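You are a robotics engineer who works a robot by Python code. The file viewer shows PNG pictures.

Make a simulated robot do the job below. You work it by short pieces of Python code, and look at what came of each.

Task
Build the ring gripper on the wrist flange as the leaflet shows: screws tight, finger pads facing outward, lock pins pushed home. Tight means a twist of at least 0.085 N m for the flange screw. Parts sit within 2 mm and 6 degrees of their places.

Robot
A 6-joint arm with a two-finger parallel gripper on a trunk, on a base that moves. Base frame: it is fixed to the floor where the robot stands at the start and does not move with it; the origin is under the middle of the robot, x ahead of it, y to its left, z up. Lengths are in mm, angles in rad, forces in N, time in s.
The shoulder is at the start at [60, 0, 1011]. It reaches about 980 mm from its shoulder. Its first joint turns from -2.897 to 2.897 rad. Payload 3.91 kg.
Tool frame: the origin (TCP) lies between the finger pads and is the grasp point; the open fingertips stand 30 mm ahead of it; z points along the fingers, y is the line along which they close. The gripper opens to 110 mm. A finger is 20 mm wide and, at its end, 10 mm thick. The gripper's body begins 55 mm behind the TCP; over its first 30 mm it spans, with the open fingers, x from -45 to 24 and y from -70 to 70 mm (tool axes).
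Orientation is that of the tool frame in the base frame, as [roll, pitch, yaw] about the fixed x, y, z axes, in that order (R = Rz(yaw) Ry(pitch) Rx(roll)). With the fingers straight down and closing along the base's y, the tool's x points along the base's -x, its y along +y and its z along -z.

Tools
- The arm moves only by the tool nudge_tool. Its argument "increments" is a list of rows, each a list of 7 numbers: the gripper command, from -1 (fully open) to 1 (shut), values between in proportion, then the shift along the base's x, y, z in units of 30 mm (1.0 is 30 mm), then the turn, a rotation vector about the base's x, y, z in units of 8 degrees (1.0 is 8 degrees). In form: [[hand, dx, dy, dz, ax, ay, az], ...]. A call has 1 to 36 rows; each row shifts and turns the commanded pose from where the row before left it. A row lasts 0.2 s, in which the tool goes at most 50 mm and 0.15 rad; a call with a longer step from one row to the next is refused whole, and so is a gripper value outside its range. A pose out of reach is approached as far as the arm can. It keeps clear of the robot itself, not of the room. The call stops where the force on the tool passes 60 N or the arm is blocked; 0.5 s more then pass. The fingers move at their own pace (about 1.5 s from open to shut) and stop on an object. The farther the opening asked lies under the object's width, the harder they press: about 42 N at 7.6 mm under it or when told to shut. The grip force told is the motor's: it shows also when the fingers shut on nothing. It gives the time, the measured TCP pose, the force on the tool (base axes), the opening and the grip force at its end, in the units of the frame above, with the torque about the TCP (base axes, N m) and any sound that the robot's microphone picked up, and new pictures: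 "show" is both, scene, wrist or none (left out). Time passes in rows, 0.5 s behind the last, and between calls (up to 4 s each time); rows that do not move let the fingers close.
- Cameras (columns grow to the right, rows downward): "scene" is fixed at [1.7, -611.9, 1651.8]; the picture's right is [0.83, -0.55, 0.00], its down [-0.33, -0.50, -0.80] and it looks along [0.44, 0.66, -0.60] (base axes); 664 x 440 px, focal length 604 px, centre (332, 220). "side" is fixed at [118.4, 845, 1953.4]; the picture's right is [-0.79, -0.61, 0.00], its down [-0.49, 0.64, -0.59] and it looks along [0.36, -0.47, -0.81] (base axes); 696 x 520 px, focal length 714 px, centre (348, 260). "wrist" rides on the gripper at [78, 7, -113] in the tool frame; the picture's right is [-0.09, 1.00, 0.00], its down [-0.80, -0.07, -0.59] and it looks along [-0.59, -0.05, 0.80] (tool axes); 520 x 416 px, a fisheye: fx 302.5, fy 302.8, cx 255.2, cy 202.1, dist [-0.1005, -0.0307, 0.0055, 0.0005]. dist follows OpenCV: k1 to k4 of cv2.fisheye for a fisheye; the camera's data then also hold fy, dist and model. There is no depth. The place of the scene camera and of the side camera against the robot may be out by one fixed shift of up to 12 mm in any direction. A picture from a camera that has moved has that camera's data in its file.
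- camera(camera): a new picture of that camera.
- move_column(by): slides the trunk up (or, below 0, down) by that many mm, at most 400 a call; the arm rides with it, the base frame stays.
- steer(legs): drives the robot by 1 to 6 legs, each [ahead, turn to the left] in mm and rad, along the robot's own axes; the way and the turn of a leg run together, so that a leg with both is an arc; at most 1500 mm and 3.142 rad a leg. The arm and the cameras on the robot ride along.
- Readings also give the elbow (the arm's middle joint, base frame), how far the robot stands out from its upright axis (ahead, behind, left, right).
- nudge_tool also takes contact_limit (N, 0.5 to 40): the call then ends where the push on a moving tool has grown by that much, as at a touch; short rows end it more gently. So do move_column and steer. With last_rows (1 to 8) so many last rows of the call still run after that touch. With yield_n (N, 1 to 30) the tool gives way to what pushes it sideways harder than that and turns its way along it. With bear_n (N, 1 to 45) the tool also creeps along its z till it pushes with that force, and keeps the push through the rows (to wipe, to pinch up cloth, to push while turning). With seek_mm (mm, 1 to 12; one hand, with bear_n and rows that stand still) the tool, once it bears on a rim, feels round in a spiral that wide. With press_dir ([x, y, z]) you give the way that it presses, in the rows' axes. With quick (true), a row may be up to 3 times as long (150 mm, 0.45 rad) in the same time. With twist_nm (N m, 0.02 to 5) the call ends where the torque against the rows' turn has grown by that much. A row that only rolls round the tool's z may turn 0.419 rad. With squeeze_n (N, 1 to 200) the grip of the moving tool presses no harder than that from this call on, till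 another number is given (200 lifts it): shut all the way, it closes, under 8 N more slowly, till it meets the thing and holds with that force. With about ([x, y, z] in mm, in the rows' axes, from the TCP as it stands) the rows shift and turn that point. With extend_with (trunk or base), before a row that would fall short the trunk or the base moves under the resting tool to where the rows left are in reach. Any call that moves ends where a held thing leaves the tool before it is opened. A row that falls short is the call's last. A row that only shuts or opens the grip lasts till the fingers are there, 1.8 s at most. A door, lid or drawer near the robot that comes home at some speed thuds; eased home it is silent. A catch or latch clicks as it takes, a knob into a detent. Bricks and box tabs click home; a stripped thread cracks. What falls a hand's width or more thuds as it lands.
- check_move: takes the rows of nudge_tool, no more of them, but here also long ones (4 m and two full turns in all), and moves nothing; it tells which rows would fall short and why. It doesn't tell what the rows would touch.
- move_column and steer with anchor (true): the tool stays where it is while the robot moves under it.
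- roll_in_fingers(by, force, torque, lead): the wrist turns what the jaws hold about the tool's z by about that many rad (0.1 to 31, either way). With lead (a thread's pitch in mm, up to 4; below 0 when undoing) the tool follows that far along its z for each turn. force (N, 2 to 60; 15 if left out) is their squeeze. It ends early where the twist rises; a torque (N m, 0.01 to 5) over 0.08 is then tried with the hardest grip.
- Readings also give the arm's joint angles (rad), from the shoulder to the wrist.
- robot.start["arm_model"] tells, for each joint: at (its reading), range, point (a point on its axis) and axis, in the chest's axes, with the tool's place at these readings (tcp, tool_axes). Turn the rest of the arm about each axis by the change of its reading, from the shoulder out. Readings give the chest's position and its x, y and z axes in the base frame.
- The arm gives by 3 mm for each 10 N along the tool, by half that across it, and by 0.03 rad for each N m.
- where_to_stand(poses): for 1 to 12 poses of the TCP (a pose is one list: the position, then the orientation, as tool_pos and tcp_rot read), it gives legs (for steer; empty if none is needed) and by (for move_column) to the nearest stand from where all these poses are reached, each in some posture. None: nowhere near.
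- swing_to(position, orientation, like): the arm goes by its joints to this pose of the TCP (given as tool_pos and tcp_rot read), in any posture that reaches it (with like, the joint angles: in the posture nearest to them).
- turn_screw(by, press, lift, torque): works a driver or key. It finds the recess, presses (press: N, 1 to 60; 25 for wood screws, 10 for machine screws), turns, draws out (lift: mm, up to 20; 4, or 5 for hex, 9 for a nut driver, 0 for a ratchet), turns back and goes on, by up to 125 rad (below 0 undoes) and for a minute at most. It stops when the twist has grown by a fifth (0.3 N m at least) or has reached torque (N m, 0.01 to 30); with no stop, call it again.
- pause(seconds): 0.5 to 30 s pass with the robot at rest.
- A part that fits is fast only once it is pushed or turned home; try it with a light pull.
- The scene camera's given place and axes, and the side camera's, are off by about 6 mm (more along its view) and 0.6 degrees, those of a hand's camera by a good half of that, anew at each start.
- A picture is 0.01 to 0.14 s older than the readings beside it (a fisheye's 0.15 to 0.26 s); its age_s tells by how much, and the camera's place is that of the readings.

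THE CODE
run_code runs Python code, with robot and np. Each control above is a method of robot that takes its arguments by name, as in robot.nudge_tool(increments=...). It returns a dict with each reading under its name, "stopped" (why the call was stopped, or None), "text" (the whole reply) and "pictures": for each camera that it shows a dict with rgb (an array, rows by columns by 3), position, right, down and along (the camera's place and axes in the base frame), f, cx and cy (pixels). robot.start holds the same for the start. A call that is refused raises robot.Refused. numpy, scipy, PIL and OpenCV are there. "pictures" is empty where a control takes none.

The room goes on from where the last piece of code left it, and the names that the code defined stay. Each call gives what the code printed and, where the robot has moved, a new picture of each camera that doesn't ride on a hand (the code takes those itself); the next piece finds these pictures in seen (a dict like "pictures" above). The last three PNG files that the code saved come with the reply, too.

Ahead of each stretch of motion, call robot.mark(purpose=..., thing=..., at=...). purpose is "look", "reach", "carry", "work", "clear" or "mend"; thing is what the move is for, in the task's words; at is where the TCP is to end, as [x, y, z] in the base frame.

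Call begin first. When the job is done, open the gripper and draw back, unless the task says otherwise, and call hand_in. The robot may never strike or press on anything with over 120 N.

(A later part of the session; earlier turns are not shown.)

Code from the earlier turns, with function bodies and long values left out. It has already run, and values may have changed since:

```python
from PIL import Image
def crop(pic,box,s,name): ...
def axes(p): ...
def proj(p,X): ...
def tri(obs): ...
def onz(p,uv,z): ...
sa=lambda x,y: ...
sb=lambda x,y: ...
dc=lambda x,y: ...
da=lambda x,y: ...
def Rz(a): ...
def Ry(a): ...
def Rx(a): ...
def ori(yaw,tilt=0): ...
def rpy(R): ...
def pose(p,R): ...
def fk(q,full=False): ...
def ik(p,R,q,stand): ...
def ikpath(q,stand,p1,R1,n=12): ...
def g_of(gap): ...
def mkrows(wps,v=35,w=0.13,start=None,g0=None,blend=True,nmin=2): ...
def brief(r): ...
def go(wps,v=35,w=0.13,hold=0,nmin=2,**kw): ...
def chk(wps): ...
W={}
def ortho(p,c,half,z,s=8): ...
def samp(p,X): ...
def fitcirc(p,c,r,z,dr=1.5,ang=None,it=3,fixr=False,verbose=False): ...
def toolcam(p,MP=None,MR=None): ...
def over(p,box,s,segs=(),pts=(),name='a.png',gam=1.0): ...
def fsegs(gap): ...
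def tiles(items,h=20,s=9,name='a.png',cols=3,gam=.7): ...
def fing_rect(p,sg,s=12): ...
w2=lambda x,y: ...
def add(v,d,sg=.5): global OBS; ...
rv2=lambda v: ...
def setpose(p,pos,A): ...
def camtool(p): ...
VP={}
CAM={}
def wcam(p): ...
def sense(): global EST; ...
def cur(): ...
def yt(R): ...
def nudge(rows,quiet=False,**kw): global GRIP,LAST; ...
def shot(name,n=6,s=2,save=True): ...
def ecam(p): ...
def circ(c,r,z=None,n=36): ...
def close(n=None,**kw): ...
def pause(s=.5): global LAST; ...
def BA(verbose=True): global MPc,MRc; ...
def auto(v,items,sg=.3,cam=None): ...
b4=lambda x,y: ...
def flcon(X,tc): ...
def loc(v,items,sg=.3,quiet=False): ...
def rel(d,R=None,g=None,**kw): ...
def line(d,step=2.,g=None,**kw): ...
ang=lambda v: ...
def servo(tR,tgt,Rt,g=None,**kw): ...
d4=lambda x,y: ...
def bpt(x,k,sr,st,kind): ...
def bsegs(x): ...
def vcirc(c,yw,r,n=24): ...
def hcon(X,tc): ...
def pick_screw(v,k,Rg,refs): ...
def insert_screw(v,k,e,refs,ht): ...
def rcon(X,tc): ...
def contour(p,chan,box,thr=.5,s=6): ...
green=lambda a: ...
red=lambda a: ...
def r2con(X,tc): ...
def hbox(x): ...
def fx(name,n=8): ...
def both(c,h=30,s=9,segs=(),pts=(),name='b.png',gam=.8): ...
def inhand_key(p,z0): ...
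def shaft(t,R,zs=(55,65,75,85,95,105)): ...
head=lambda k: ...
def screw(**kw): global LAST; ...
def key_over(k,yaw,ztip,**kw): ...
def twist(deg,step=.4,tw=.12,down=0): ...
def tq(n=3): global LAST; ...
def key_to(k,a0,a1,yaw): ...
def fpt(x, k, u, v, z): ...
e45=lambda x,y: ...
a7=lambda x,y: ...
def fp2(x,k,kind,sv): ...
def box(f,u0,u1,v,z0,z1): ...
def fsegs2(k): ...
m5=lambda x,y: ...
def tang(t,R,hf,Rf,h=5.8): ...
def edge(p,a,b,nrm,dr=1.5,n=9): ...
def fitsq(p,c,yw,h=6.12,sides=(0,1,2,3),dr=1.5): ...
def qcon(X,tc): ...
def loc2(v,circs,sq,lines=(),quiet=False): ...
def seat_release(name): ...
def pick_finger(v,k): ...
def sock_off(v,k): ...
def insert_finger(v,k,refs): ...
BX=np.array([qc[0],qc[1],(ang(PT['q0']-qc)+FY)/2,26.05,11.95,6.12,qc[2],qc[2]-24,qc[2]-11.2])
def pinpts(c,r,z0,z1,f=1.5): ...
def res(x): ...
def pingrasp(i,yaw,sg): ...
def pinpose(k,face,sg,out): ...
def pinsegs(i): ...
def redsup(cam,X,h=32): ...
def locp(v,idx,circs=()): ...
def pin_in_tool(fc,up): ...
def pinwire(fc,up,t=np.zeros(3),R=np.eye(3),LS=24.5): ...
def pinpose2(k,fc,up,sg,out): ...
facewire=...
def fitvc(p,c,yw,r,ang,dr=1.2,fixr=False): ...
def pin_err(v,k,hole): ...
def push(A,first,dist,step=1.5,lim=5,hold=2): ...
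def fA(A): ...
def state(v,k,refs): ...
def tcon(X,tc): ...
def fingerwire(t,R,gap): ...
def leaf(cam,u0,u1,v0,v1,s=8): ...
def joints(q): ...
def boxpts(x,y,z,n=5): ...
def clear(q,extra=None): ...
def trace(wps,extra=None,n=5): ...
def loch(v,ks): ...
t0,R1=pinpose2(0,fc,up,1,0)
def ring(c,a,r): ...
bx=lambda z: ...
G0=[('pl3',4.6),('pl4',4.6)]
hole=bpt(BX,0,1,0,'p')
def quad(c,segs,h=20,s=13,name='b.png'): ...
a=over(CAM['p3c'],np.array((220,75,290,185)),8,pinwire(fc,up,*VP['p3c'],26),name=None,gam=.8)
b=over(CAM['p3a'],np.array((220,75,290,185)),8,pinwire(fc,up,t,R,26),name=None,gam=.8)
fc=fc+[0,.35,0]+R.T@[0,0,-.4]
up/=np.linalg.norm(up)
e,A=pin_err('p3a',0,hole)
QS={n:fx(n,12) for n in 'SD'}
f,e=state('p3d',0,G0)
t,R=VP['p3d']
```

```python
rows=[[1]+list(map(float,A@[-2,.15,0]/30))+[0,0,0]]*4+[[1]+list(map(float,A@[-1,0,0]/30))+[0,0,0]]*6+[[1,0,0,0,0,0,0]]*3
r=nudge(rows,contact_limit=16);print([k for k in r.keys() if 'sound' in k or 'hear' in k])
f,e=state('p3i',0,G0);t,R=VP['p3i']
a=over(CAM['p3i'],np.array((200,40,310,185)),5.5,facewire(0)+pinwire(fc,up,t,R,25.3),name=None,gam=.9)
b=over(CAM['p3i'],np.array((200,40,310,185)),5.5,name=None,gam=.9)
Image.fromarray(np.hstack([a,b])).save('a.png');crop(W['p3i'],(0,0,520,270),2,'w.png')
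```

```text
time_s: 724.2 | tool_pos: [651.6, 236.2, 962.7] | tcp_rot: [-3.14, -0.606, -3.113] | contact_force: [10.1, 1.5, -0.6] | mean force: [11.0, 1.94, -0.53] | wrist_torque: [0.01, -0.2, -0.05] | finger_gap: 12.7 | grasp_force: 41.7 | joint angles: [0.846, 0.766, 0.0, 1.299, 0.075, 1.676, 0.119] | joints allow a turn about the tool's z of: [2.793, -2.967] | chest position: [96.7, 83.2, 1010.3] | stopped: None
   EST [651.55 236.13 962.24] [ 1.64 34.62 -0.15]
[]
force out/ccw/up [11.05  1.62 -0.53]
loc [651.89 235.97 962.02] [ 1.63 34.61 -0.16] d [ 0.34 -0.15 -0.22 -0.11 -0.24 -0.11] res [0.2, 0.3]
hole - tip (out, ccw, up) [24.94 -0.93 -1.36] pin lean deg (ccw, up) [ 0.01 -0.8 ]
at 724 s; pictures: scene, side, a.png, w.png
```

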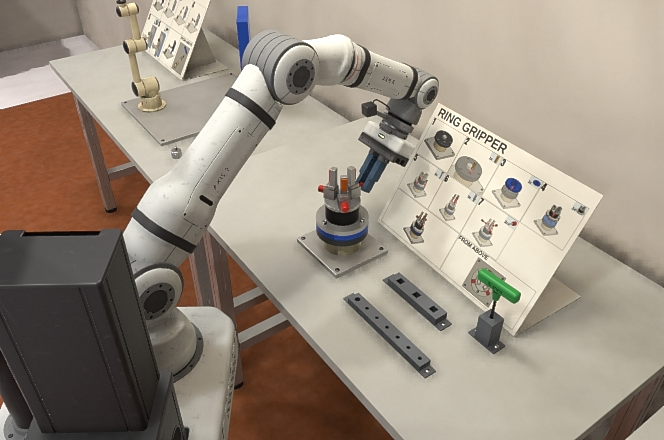

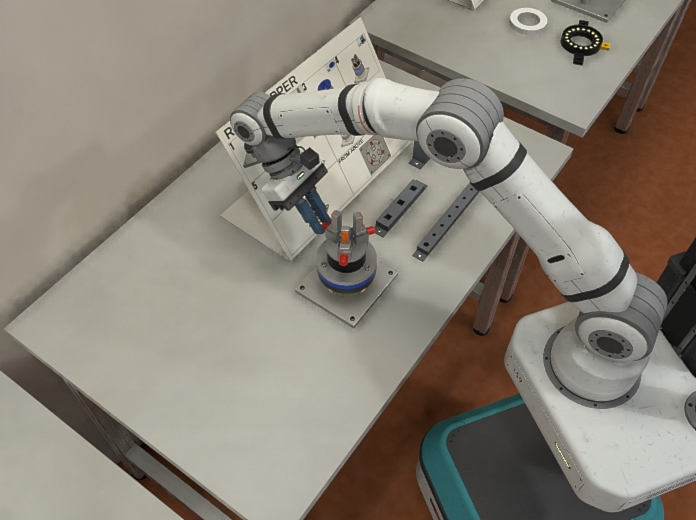

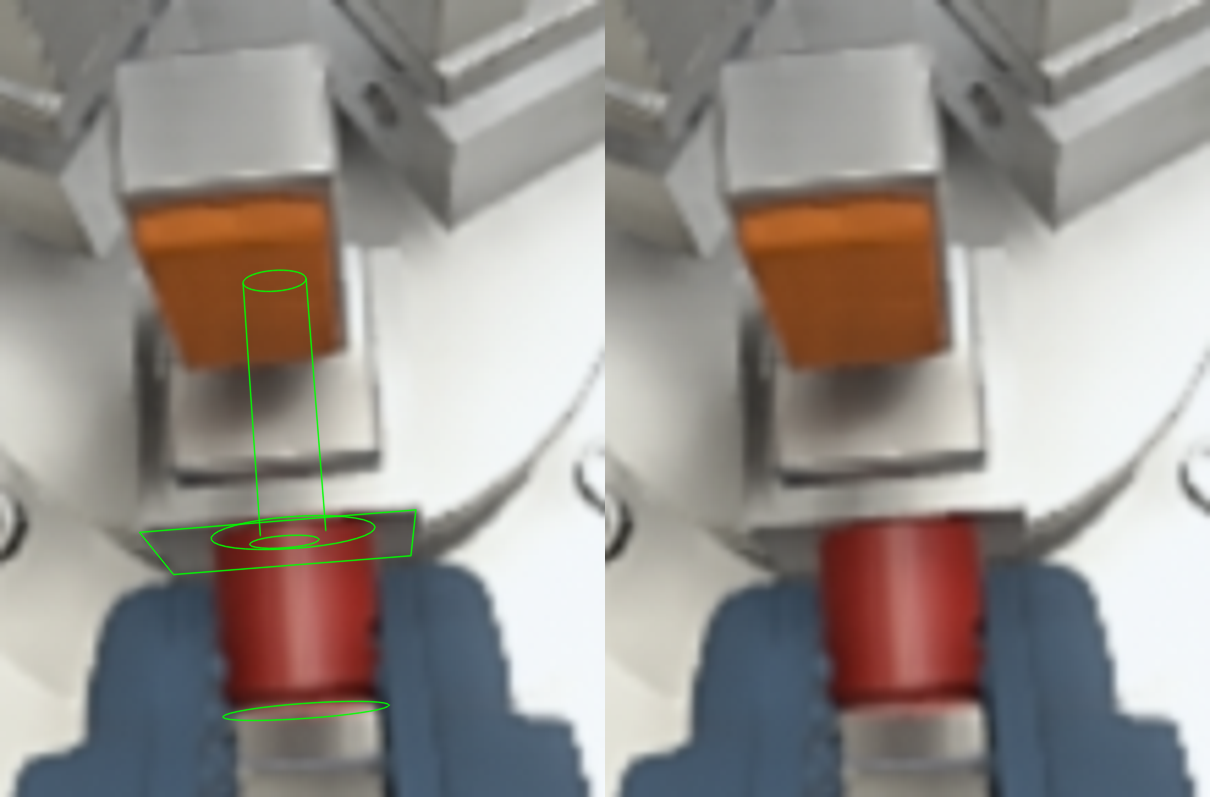

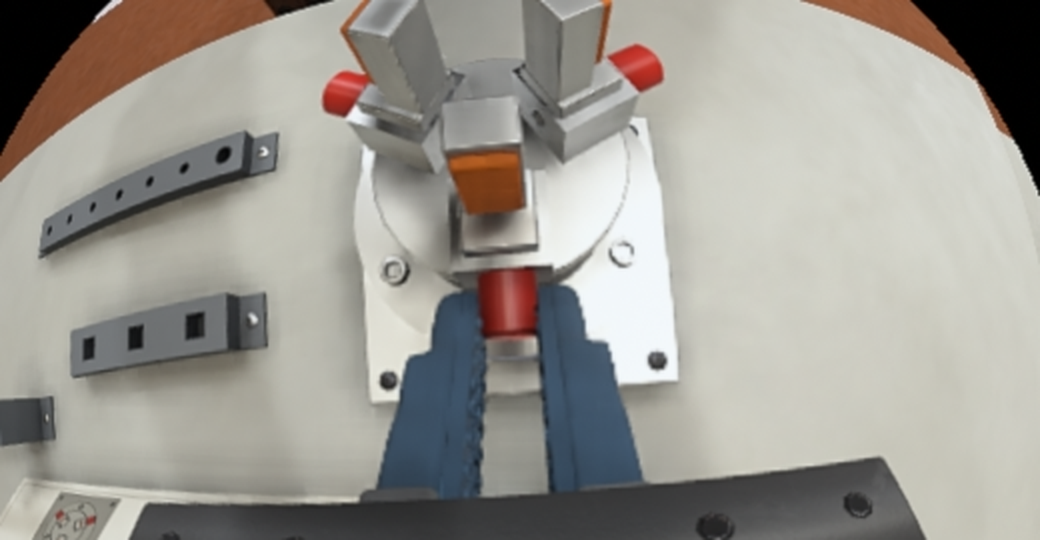

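```python
robot.mark(purpose='clear',thing='lock pin',at=list(map(float,cur()[0])))
nudge([[1]+list(map(float,A@[1.6,0,-.3]/30))+[0,0,0]]+[[g_of(26),0,0,0,0,0,0]]*3)
shot('p3o');t,R=loc2('p3o',G0,())
hd=[vcirc(hole+A@[d,0,0],BX[2],7.3) for d in (0,16)]
a=over(CAM['p3o'],np.array((200,80,310,190)),5.5,facewire(0)+hd,name=None,gam=.9)
b=over(CAM['p3o'],np.array((200,80,310,190)),5.5,name=None,gam=.9)
Image.fromarray(np.hstack([a,b])).save('a.png')
t,R=cur()
wps=[(t+A@[18,0,26],R,g_of(30)),(np.array([655,232,1060.]),ori(1,23),g_of(70)),(np.array([575,222,1135.]),ori(0,14),-1)]
trace(wps);chk(wps)
```

```text
time_s: 725.3 | tool_pos: [649.1, 236.3, 961.1] | tcp_rot: [-3.137, -0.618, -3.113] | contact_force: [-0.1, -0.3, 0.9] | mean force: [0.41, -0.18, 0.12] | wrist_torque: [0.02, -0.02, -0.01] | finger_gap: 26.1 | grasp_force: 0.0 | joint angles: [0.846, 0.771, 0.0, 1.299, 0.073, 1.686, 0.119] | joints allow a turn about the tool's z of: [2.793, -2.967] | chest position: [97.1, 83.7, 1010.4] | stopped: None
   EST [648.57 235.89 961.19] [ 1.6  35.4  -0.34]
loc [649.65 235.37 961.28] [ 1.6  35.37 -0.37] d [ 1.08 -0.52  0.09 -0.38 -0.58  0.19] res [0.2, 0.1]
[667. 236. 987.] [0.85 0.79 0.   1.18 0.07 1.78 0.12] 0.0 margin 0.22 sing 1.69 asm/leaf/key/rack [  0.  33. 259. 121.]
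[ 655.  232. 1060.] [0.85 0.58 0.   1.29 0.06 1.66 0.14] 0.0001 margin 0.23 sing 1.66 asm/leaf/key/rack [ 23.  51. 271. 156.]
[ 575.  222. 1135.] [0.83 0.25 0.   1.56 0.04 1.56 0.17] 0.0 margin 0.35 sing 1.56 asm/leaf/key/rack [ 48. 152. 297. 228.]
every row is in reach
at 725 s; pictures: scene, side, w.png, a.png
```

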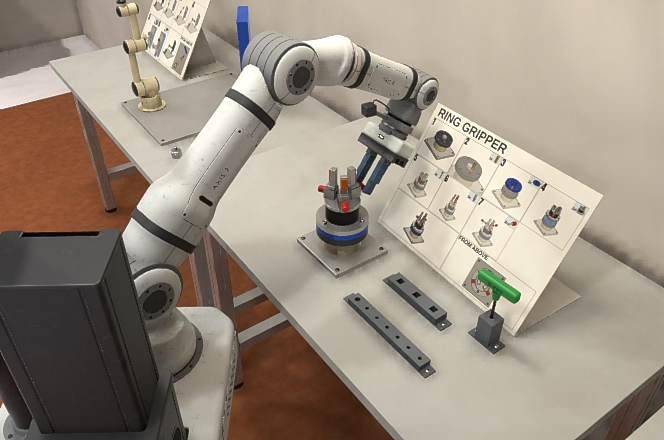

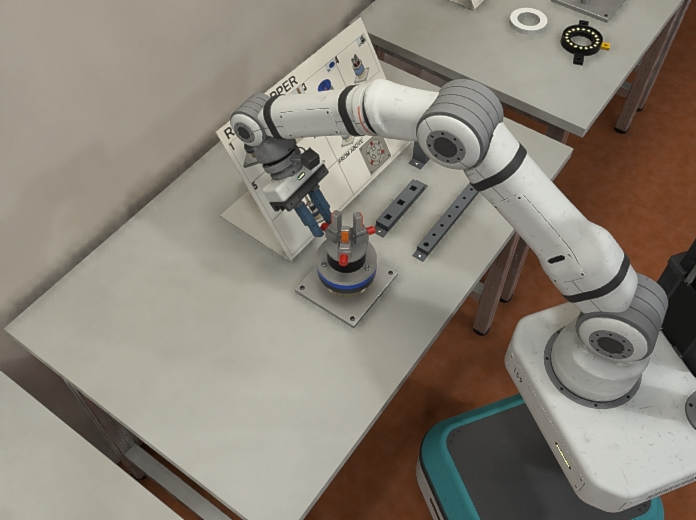

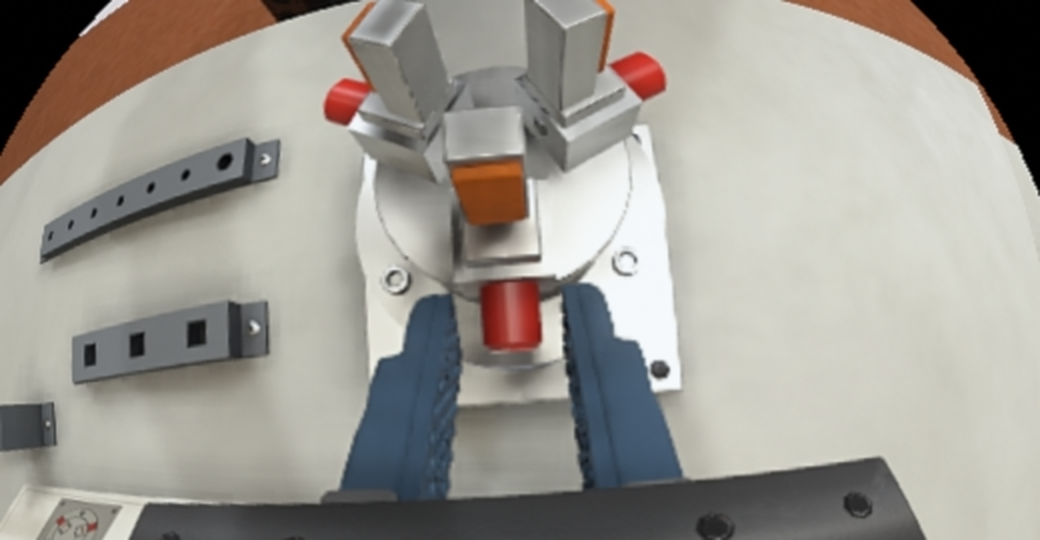

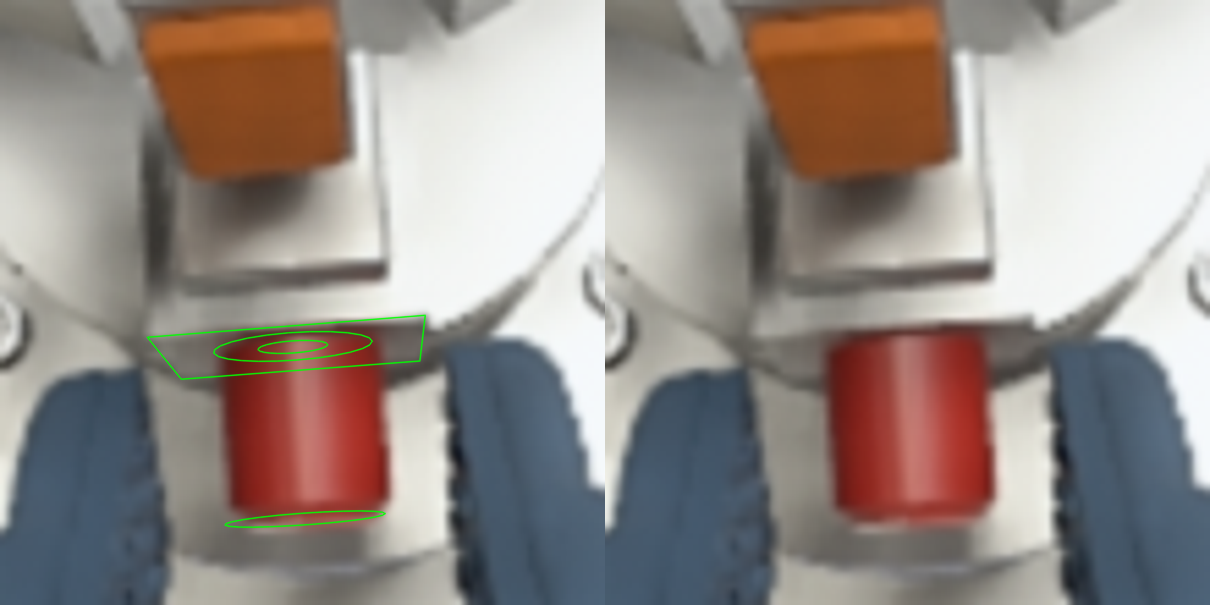

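```python
robot.mark(purpose='clear',thing='ring gripper',at=list(map(float,wps[-1][0])))
go(wps,v=25,hold=3)
p=shot('fin',n=10)
t,R=loc2('fin',[('pl1',4.6),('pl2',4.6)],())
hds=[vcirc(bpt(BX,k,1,0,'p')+Rz(BX[2]+120*k)@[d,0,0],BX[2]+120*k,7.3) for d in (0,16) for k in range(3)]
cam=CAM['fin'];u_,v_=np.round(proj(cam,np.r_[BX[:2],945])).astype(int);bx=np.array((u_-62,v_-62,u_+62,v_+62))
a=over(cam,bx,5,hds,name=None,gam=.9);b=over(cam,bx,5,name=None,gam=.9)
Image.fromarray(np.hstack([a,b])).save('a.png')
both(np.r_[BX[:2],915],h=56,s=5,segs=hds)
```

```text
time_s: 728.2 | tool_pos: [575.0, 221.0, 1135.5] | tcp_rot: [3.139, -0.241, -3.14] | contact_force: [-0.3, -0.6, 0.0] | mean force: [-0.25, 0.07, 0.24] | wrist_torque: [-0.02, 0.0, -0.01] | finger_gap: 110.1 | grasp_force: 0.2 | joint angles: [0.838, 0.253, 0.0, 1.569, 0.042, 1.557, 0.162] | joints allow a turn about the tool's z of: [2.793, -3.142] | chest position: [96.9, 83.7, 1010.4] | stopped: None
   EST [ 575.03  220.34 1135.14] [ 0.19 13.79  0.08]
loc [ 575.16  220.7  1135.21] [ 0.17 13.78  0.11] d [ 0.13  0.35  0.06  0.55 -0.18 -0.4 ] res [0.3, 0.1]
S 286 149
D 290 192
at 728 s; pictures: scene, side, w.png, a.png, b.png
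```

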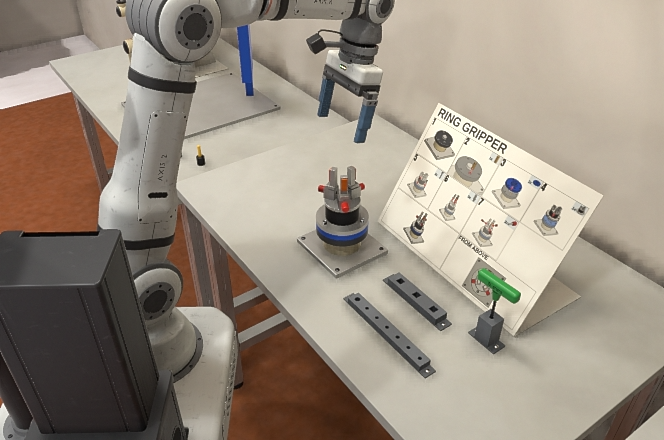

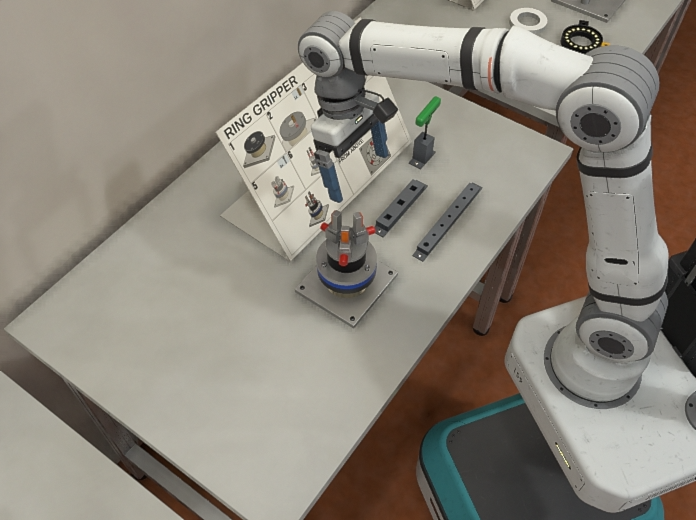

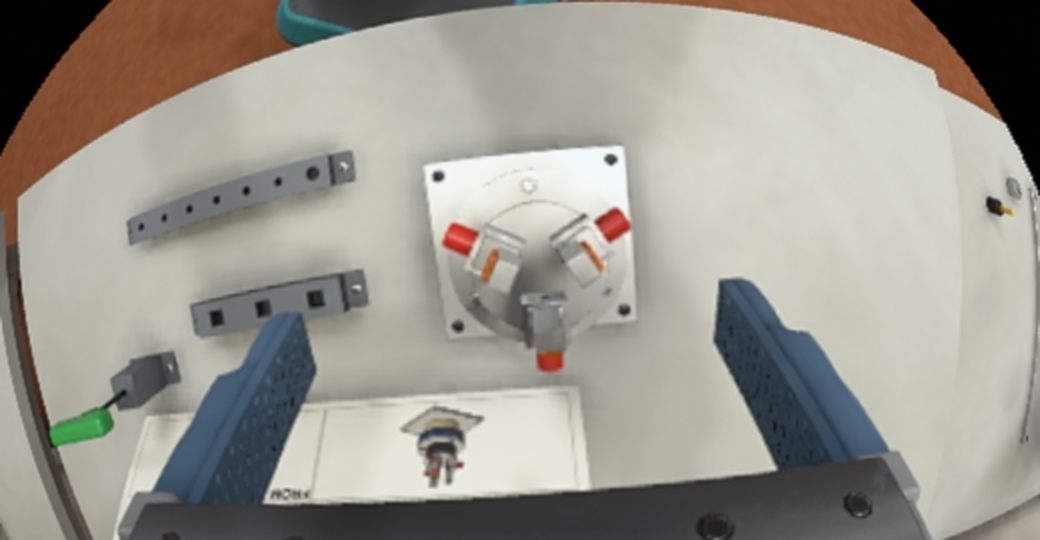

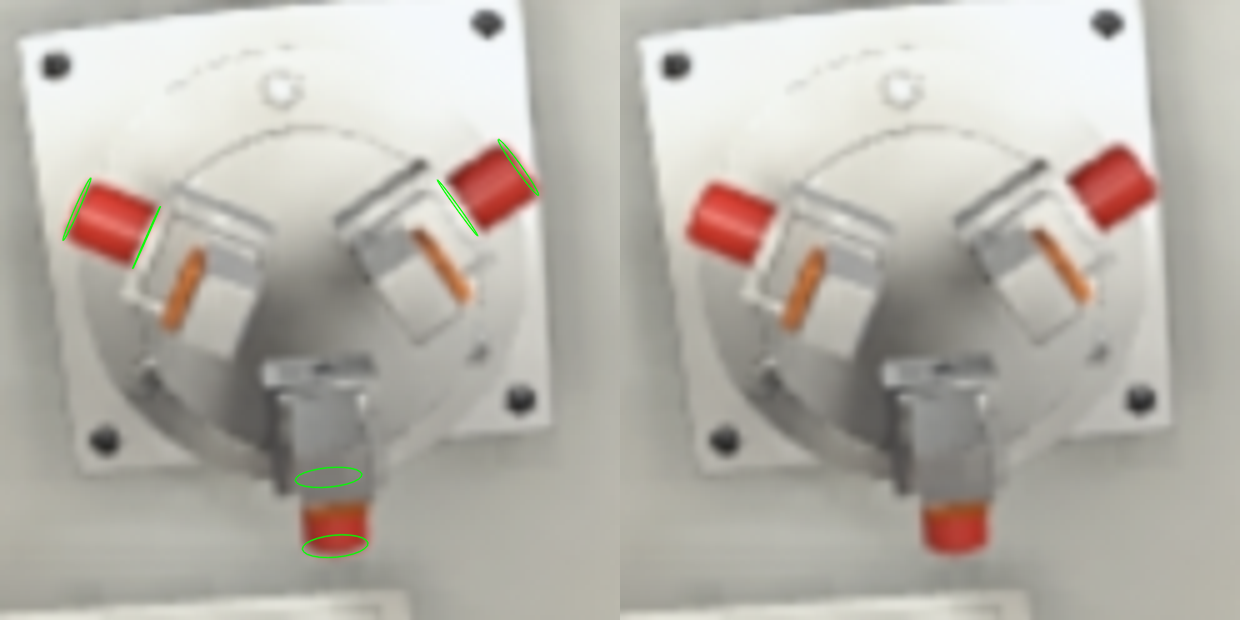

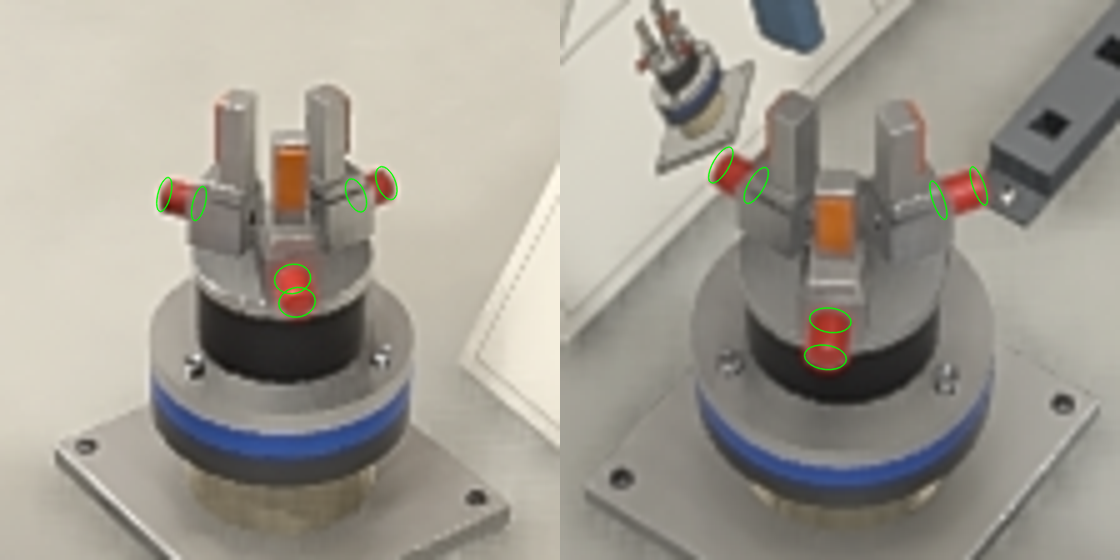

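```python
t,R=loc2('fin',[('pl%d'%i,4.6) for i in (1,2,3,4)],())
def prof(cam,k):
    Ak=Rz(BX[2]+120*k);h=bpt(BX,k,1,0,'p');ds=np.arange(-6,24,.1)
    X=np.array([[h+Ak@[d,s,0] for d in ds] for s in np.linspace(-3,3,7)])
    I=samp(cam,X).mean(0);rr=I[:,0]-(I[:,1]+I[:,2])/2;m=np.where(rr>.5*np.median(rr[(ds>9)&(ds<13)]))[0];return round(ds[m[0]],1),round(ds[m[-1]],1)
for v in ('fin','p3o','p3i'):
    print(v,[prof(CAM[v],k) for k in range(3)])
ims=[]
for k in range(3):
    Ak=Rz(BX[2]+120*k);h=bpt(BX,k,1,0,'p')
    gx,gy=np.meshgrid(np.arange(-30,24,.14),np.arange(-20,20,.14))
    X=h+gx[...,None]*Ak[:,0]+gy[...,None]*Ak[:,1]
    col=[]
    for v in ('fin','p3o'):
        im=np.clip(samp(CAM[v],X),0,255).astype(np.uint8).copy()
        for d in (0,16):
            c=int((d+30)/.14);im[:70,c]=(0,255,0);im[-70:,c]=(0,255,0)
        col.append(im)
    ims.append(np.vstack(col))
Image.fromarray(np.hstack(ims)).save('a.png')
s0=robot.start['pictures']['scene']['rgb'];s1=fx('S')['rgb']
Image.fromarray(np.hstack([np.uint8(s0)[90:420,270:620],np.uint8(s1)[90:420,270:620]])).resize((1260,594),Image.BICUBIC).save('b.png')
```

```text
loc [ 575.32  220.74 1135.26] [ 0.19 13.76  0.11] d [ 0.28  0.4   0.12  0.61 -0.43 -0.14] res [0.2, 0.2, 0.3, 0.2]
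fin [(np.float64(7.1), np.float64(18.0)), (np.float64(1.5), np.float64(16.8)), (np.float64(0.6), np.float64(16.3))]
p3o [(np.float64(-1.0), np.float64(16.4)), (np.float64(6.2), np.float64(19.7)), (np.float64(7.0), np.float64(19.5))]
p3i [(np.float64(-1.9), np.float64(16.0)), (np.float64(6.7), np.float64(20.2)), (np.float64(7.0), np.float64(19.4))]
at 728 s; pictures: a.png, b.png
```

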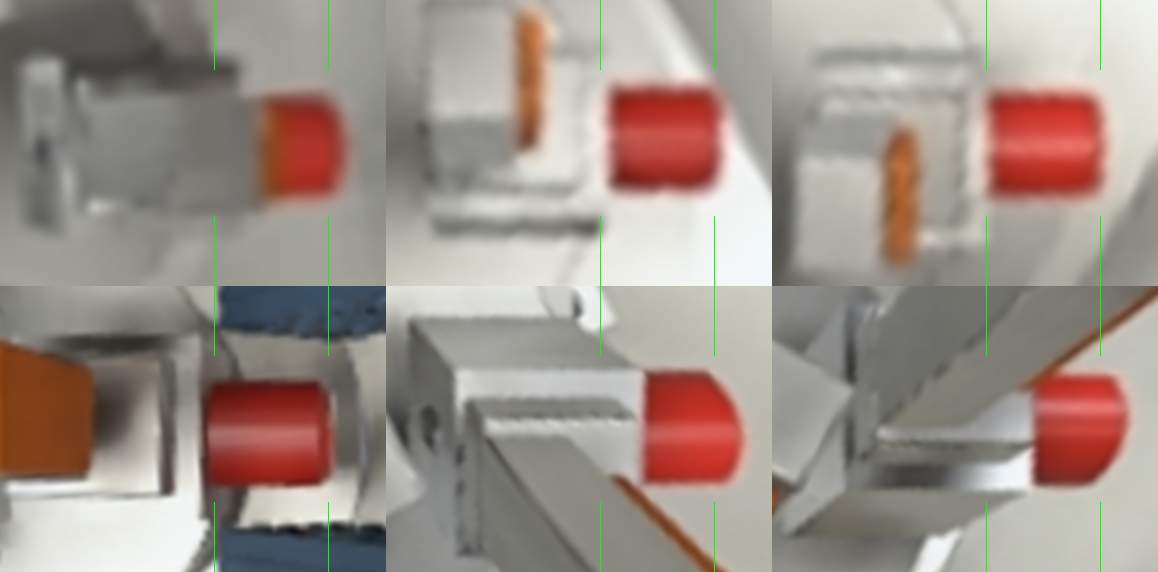

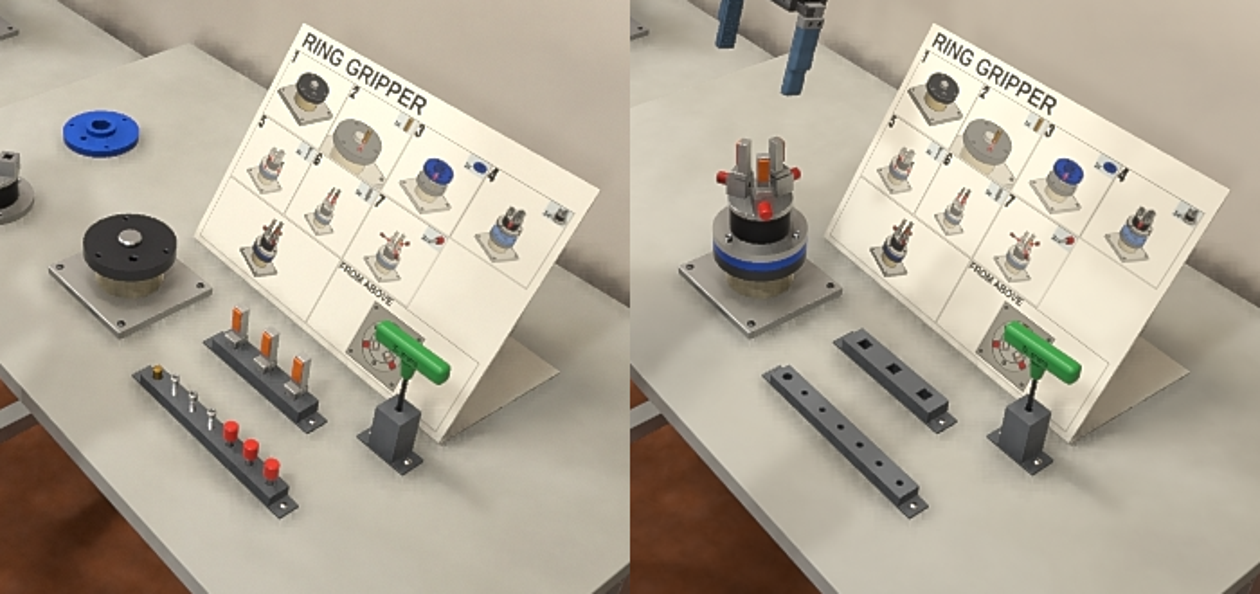

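Request:
hand_in()

```text
Handed in.
```

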